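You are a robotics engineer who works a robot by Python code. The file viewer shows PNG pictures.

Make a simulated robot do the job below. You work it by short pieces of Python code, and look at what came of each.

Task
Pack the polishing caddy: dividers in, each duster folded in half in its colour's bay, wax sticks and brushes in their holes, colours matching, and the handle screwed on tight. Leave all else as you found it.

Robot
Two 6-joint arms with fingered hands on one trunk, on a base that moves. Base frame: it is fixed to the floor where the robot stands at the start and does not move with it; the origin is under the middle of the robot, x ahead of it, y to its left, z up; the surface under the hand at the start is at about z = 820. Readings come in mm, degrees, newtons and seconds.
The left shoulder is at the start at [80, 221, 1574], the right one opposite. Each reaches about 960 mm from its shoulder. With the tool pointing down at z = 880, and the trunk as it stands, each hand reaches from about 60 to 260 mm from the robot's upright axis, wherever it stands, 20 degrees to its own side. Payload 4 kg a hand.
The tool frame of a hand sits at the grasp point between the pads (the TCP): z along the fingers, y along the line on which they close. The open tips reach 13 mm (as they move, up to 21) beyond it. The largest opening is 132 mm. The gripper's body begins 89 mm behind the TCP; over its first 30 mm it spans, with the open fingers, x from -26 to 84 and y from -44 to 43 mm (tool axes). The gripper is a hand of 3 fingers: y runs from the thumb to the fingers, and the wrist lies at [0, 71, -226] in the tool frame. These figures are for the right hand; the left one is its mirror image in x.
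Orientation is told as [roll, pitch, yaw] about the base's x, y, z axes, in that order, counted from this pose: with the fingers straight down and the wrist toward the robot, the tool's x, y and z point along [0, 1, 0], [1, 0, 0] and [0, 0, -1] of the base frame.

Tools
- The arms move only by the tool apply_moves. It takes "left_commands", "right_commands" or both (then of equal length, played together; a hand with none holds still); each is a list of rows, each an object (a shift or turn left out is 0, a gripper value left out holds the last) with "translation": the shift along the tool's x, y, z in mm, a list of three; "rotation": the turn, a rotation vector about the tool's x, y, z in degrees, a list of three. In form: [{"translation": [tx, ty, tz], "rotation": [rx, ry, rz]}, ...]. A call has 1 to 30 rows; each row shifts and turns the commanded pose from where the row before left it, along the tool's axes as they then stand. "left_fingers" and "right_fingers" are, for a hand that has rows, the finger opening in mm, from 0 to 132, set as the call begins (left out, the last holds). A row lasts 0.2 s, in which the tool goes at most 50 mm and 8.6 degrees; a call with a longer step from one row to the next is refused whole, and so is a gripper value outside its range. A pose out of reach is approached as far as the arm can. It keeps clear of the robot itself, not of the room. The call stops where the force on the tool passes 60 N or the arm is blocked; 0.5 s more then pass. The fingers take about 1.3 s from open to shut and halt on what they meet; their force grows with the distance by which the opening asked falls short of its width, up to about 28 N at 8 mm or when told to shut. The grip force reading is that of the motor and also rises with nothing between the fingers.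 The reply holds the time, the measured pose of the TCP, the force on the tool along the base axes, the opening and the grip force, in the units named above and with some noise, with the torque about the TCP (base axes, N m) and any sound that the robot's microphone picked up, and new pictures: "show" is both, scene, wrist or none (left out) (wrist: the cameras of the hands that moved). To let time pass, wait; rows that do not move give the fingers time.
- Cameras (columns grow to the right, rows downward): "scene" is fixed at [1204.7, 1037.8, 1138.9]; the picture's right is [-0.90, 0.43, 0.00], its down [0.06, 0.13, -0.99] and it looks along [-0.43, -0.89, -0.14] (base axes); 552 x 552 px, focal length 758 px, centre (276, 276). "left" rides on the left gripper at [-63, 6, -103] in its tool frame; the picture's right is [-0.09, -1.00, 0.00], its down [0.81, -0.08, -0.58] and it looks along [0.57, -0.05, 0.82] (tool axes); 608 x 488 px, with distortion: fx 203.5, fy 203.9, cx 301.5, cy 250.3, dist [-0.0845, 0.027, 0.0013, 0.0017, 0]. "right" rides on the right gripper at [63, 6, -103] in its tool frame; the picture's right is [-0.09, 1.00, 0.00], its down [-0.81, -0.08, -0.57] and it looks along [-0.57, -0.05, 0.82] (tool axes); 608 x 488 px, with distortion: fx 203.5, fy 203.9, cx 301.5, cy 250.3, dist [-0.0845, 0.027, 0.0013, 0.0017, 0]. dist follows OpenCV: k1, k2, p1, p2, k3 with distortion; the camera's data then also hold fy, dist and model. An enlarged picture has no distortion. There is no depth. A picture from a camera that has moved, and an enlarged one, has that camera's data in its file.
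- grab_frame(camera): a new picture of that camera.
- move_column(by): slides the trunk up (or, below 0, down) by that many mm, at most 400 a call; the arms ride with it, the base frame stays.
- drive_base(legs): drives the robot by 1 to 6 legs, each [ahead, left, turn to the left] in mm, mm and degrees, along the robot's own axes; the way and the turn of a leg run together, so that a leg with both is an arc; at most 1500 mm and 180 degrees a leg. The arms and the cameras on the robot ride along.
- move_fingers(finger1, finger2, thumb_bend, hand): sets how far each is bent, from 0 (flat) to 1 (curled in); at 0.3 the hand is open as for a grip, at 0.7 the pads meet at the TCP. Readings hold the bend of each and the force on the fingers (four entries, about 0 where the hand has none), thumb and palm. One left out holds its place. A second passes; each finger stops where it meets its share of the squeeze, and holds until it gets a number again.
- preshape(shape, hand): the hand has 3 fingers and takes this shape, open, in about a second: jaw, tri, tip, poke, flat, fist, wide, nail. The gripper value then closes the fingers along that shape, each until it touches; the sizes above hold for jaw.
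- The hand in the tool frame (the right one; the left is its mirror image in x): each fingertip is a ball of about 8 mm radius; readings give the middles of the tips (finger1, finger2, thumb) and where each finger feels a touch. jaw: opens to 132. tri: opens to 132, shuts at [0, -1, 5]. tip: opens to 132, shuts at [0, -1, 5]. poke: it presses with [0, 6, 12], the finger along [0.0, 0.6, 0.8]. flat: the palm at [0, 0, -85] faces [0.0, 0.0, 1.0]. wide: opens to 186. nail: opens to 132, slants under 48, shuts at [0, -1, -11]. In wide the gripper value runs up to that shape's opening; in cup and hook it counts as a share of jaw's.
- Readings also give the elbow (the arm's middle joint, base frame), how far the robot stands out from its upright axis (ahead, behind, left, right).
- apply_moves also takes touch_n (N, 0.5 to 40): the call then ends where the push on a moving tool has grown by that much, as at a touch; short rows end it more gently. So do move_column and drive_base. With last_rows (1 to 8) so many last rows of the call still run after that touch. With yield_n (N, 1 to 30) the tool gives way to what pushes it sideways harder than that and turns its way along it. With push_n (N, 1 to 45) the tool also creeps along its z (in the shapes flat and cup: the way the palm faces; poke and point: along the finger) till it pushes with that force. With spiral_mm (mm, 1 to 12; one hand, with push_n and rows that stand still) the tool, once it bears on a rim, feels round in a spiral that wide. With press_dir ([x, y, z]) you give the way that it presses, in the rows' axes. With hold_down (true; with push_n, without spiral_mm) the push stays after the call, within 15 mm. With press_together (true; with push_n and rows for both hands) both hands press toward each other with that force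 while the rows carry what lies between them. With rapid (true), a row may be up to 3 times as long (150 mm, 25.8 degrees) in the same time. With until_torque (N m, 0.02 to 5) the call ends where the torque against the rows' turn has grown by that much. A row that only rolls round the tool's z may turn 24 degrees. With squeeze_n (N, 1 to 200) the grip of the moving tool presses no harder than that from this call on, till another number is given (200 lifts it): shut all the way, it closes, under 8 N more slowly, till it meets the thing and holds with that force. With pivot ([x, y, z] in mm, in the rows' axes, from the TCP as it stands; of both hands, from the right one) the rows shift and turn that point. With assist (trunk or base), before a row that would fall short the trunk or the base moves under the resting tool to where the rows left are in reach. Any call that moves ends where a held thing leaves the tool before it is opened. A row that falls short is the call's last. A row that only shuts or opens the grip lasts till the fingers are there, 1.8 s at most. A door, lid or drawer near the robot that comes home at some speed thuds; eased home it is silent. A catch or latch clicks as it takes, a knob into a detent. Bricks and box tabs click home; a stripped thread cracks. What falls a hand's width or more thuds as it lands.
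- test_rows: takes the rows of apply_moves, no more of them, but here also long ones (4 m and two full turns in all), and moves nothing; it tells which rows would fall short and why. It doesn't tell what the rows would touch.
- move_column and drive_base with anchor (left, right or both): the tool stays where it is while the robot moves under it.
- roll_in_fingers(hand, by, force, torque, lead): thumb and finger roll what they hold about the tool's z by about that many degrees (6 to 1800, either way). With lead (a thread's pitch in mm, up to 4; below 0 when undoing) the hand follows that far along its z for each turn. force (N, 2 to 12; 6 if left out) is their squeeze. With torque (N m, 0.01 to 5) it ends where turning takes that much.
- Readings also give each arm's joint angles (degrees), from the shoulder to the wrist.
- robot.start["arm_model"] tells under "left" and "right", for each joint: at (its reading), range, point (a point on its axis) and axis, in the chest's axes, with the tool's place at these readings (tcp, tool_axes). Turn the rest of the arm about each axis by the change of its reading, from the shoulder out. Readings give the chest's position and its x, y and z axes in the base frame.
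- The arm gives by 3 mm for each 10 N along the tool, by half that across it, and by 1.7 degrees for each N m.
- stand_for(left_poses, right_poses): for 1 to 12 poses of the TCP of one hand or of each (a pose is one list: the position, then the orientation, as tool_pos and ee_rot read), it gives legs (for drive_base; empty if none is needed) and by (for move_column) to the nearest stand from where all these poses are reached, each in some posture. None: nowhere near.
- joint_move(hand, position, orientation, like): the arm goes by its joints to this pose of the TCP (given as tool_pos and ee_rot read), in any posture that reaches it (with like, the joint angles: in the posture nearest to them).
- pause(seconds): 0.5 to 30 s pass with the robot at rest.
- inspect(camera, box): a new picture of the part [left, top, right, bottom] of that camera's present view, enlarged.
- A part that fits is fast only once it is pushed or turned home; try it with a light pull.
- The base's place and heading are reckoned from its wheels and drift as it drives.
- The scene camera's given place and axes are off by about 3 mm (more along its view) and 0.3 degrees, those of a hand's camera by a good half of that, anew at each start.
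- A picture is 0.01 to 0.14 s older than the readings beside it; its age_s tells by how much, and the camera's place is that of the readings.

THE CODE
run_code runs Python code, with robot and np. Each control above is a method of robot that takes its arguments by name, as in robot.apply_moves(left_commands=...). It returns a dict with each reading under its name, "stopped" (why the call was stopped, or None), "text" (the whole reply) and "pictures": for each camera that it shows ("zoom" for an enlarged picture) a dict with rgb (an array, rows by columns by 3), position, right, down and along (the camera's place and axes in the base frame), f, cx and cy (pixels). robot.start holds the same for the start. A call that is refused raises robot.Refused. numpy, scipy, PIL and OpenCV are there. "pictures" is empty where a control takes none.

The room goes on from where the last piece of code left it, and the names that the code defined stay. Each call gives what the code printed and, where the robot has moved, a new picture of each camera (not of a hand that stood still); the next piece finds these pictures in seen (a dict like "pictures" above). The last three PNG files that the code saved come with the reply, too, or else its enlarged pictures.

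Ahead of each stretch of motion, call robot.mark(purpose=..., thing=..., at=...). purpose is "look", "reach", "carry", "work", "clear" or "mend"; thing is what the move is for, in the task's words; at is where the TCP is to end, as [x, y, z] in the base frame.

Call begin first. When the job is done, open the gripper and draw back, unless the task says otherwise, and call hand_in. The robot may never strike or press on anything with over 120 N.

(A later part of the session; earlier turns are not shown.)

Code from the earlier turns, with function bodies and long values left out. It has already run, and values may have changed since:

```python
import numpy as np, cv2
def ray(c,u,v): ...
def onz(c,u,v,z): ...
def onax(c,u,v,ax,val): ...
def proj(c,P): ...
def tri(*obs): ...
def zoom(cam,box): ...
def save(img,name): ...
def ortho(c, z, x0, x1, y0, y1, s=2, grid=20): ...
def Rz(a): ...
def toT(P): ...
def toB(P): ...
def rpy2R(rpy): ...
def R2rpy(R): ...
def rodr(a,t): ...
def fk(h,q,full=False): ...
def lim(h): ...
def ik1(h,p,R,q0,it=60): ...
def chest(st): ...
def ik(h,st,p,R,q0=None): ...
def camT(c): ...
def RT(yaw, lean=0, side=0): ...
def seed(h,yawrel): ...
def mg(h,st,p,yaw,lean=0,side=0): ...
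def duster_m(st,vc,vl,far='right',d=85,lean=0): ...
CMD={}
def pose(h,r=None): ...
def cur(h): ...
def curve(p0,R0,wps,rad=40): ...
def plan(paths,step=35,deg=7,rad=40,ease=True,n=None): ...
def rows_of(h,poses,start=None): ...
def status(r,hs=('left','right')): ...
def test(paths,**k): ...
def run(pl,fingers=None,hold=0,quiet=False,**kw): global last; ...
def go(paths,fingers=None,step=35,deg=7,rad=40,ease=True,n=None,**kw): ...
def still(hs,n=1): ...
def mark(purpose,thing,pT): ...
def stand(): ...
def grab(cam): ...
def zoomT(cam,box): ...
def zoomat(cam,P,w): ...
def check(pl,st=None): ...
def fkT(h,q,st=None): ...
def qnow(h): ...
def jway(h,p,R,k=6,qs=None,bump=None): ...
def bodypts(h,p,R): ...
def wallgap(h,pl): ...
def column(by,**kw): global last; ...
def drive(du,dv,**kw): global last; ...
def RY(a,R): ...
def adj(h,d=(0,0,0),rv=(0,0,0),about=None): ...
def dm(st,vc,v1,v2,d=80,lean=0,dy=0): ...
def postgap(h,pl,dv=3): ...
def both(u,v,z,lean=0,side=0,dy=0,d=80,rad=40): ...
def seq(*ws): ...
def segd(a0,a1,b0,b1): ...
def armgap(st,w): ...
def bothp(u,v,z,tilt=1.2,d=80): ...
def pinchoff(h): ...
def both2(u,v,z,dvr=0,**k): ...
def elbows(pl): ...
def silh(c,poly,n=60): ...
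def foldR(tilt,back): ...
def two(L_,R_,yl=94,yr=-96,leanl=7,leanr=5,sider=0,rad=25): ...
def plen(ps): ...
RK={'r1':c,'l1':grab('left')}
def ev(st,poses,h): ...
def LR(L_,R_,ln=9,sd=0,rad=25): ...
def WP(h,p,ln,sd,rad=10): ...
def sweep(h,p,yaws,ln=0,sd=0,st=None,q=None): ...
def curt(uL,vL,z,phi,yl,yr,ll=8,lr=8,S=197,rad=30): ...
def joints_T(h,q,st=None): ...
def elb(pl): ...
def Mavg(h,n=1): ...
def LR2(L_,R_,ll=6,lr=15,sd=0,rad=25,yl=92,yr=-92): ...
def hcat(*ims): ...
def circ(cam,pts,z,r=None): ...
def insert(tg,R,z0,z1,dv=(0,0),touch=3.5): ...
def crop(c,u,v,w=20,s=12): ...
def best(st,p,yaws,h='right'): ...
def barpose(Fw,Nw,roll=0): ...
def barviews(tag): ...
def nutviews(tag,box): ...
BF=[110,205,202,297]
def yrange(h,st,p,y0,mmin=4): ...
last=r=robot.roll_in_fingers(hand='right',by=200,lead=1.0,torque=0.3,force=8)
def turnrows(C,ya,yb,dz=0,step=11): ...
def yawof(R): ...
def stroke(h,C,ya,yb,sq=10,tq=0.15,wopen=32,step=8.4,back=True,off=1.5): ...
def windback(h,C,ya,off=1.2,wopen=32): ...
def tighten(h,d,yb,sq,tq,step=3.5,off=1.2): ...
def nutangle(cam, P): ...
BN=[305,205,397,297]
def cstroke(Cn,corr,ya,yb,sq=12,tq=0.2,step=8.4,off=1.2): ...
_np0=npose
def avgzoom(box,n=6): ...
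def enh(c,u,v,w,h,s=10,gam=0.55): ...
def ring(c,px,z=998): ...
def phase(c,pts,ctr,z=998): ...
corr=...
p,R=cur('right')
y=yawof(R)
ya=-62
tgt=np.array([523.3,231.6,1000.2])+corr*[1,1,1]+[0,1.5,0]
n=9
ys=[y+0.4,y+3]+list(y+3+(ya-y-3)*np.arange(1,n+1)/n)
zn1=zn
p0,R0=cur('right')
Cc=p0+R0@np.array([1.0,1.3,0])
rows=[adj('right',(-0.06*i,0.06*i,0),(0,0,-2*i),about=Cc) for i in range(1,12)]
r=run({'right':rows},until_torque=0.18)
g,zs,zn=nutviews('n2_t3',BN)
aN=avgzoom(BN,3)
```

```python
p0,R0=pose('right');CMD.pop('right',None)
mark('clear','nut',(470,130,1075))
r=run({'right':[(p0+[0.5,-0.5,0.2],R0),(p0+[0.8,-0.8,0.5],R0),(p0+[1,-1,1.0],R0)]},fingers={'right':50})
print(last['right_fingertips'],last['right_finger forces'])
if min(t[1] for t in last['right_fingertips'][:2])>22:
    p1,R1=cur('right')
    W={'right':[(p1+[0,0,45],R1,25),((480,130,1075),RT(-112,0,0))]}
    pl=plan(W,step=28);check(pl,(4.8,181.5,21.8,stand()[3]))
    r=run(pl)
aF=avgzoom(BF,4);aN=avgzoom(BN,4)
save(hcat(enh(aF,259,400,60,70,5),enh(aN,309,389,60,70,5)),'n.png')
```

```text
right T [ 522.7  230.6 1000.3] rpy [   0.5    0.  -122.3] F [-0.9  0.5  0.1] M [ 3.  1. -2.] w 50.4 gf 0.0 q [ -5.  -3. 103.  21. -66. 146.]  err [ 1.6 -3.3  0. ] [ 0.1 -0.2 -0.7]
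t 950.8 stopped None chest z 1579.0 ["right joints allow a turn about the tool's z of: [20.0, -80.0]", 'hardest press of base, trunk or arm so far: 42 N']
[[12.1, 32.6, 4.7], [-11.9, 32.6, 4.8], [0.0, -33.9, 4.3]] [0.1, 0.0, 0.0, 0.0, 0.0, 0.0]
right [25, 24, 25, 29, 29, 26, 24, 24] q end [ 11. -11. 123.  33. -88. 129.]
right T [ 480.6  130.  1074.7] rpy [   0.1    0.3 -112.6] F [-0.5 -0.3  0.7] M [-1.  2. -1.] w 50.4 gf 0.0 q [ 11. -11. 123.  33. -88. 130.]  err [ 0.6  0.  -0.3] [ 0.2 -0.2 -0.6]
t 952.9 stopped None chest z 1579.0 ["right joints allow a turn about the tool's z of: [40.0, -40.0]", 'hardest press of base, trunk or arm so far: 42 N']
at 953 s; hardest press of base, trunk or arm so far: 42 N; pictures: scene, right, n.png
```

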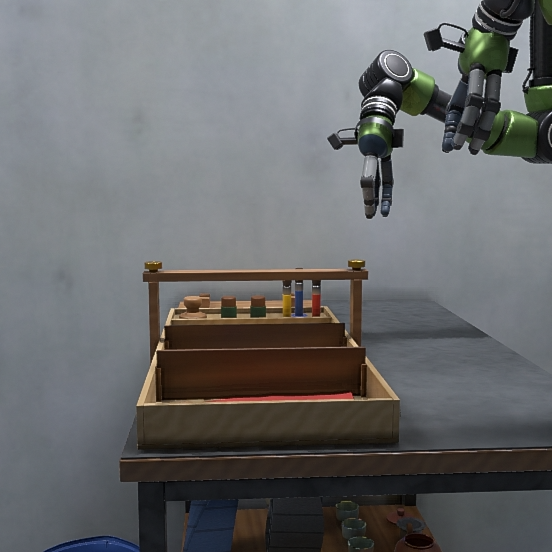

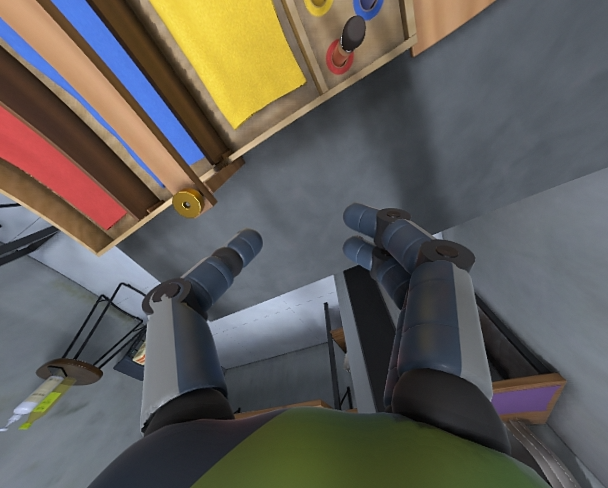

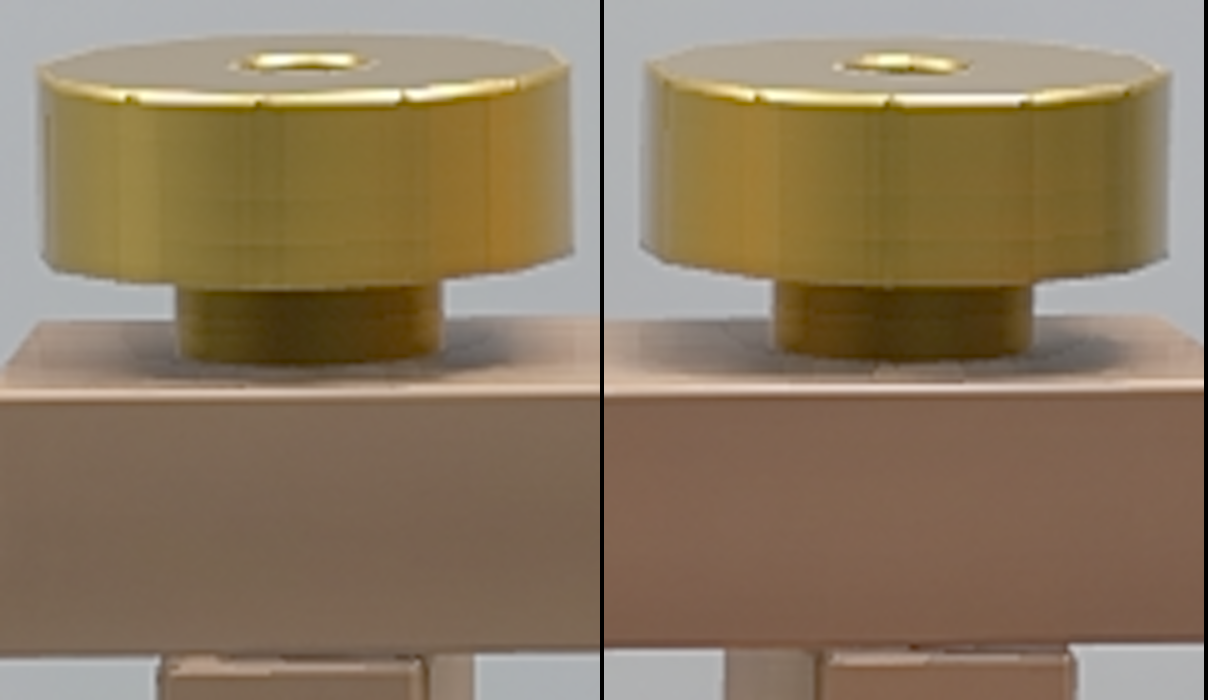

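```python
z1_=zoomT('scene',[110,210,420,520]);save(z1_['rgb'],'s.png')
zl=zoomT('left',[200,0,608,200]);save(zl['rgb'],'l.png')
gd=RK['h_side'][6];go_=RK['n2_t0'][0]
o=ortho(grab('left'),835,515,640,-60,600,1.6,0)
o2=ortho(RK['h_over'][6],835,515,870,-60,600,1.6,0)
save(np.concatenate([o2,o],0),'o.png')
print(last['left_grip_width'],last['right_grip_width'],pose('left')[0],pose('right')[0])
```

```text
57.4 50.4 [ 420.7  407.4 1180.6] [ 480.6  130.  1074.7]
at 953 s; hardest press of base, trunk or arm so far: 42 N; pictures: s.png, l.png, o.png
```

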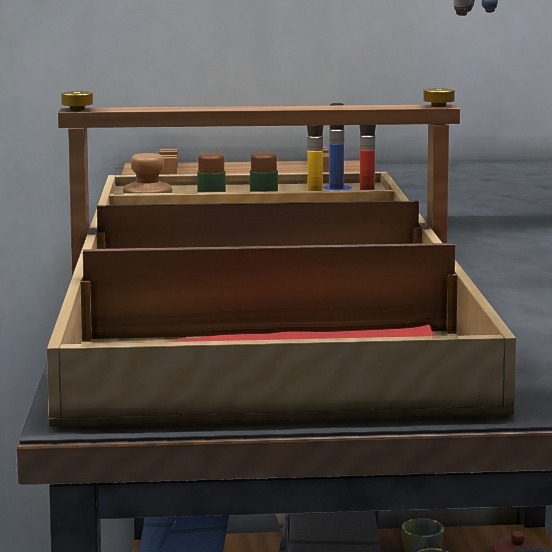

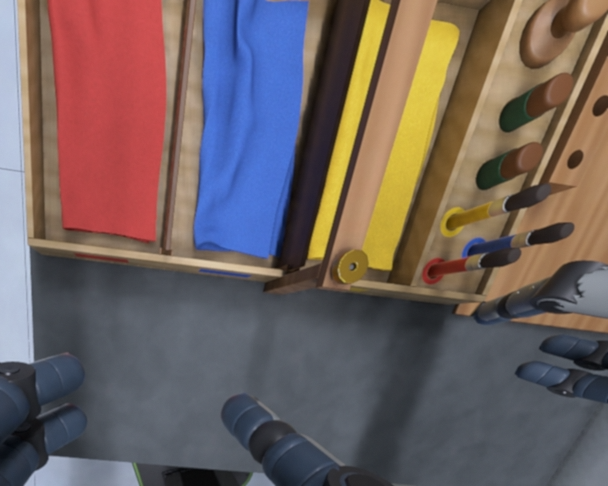

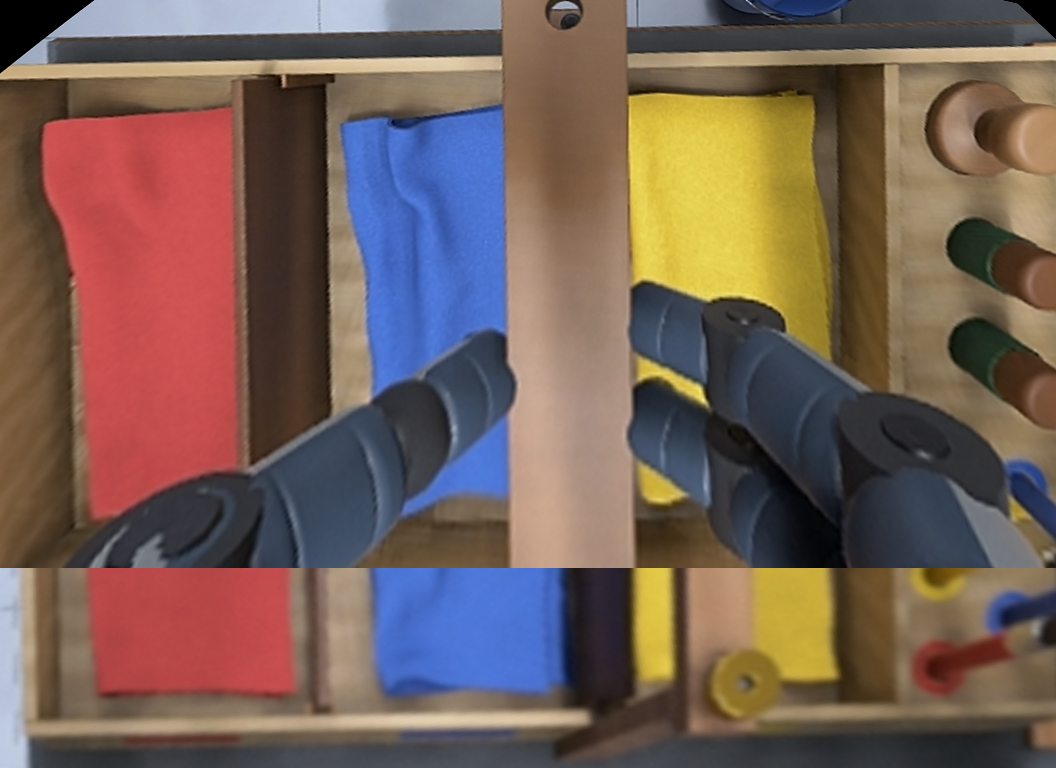

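Request:
hand_in()

```text
Handed in.
```

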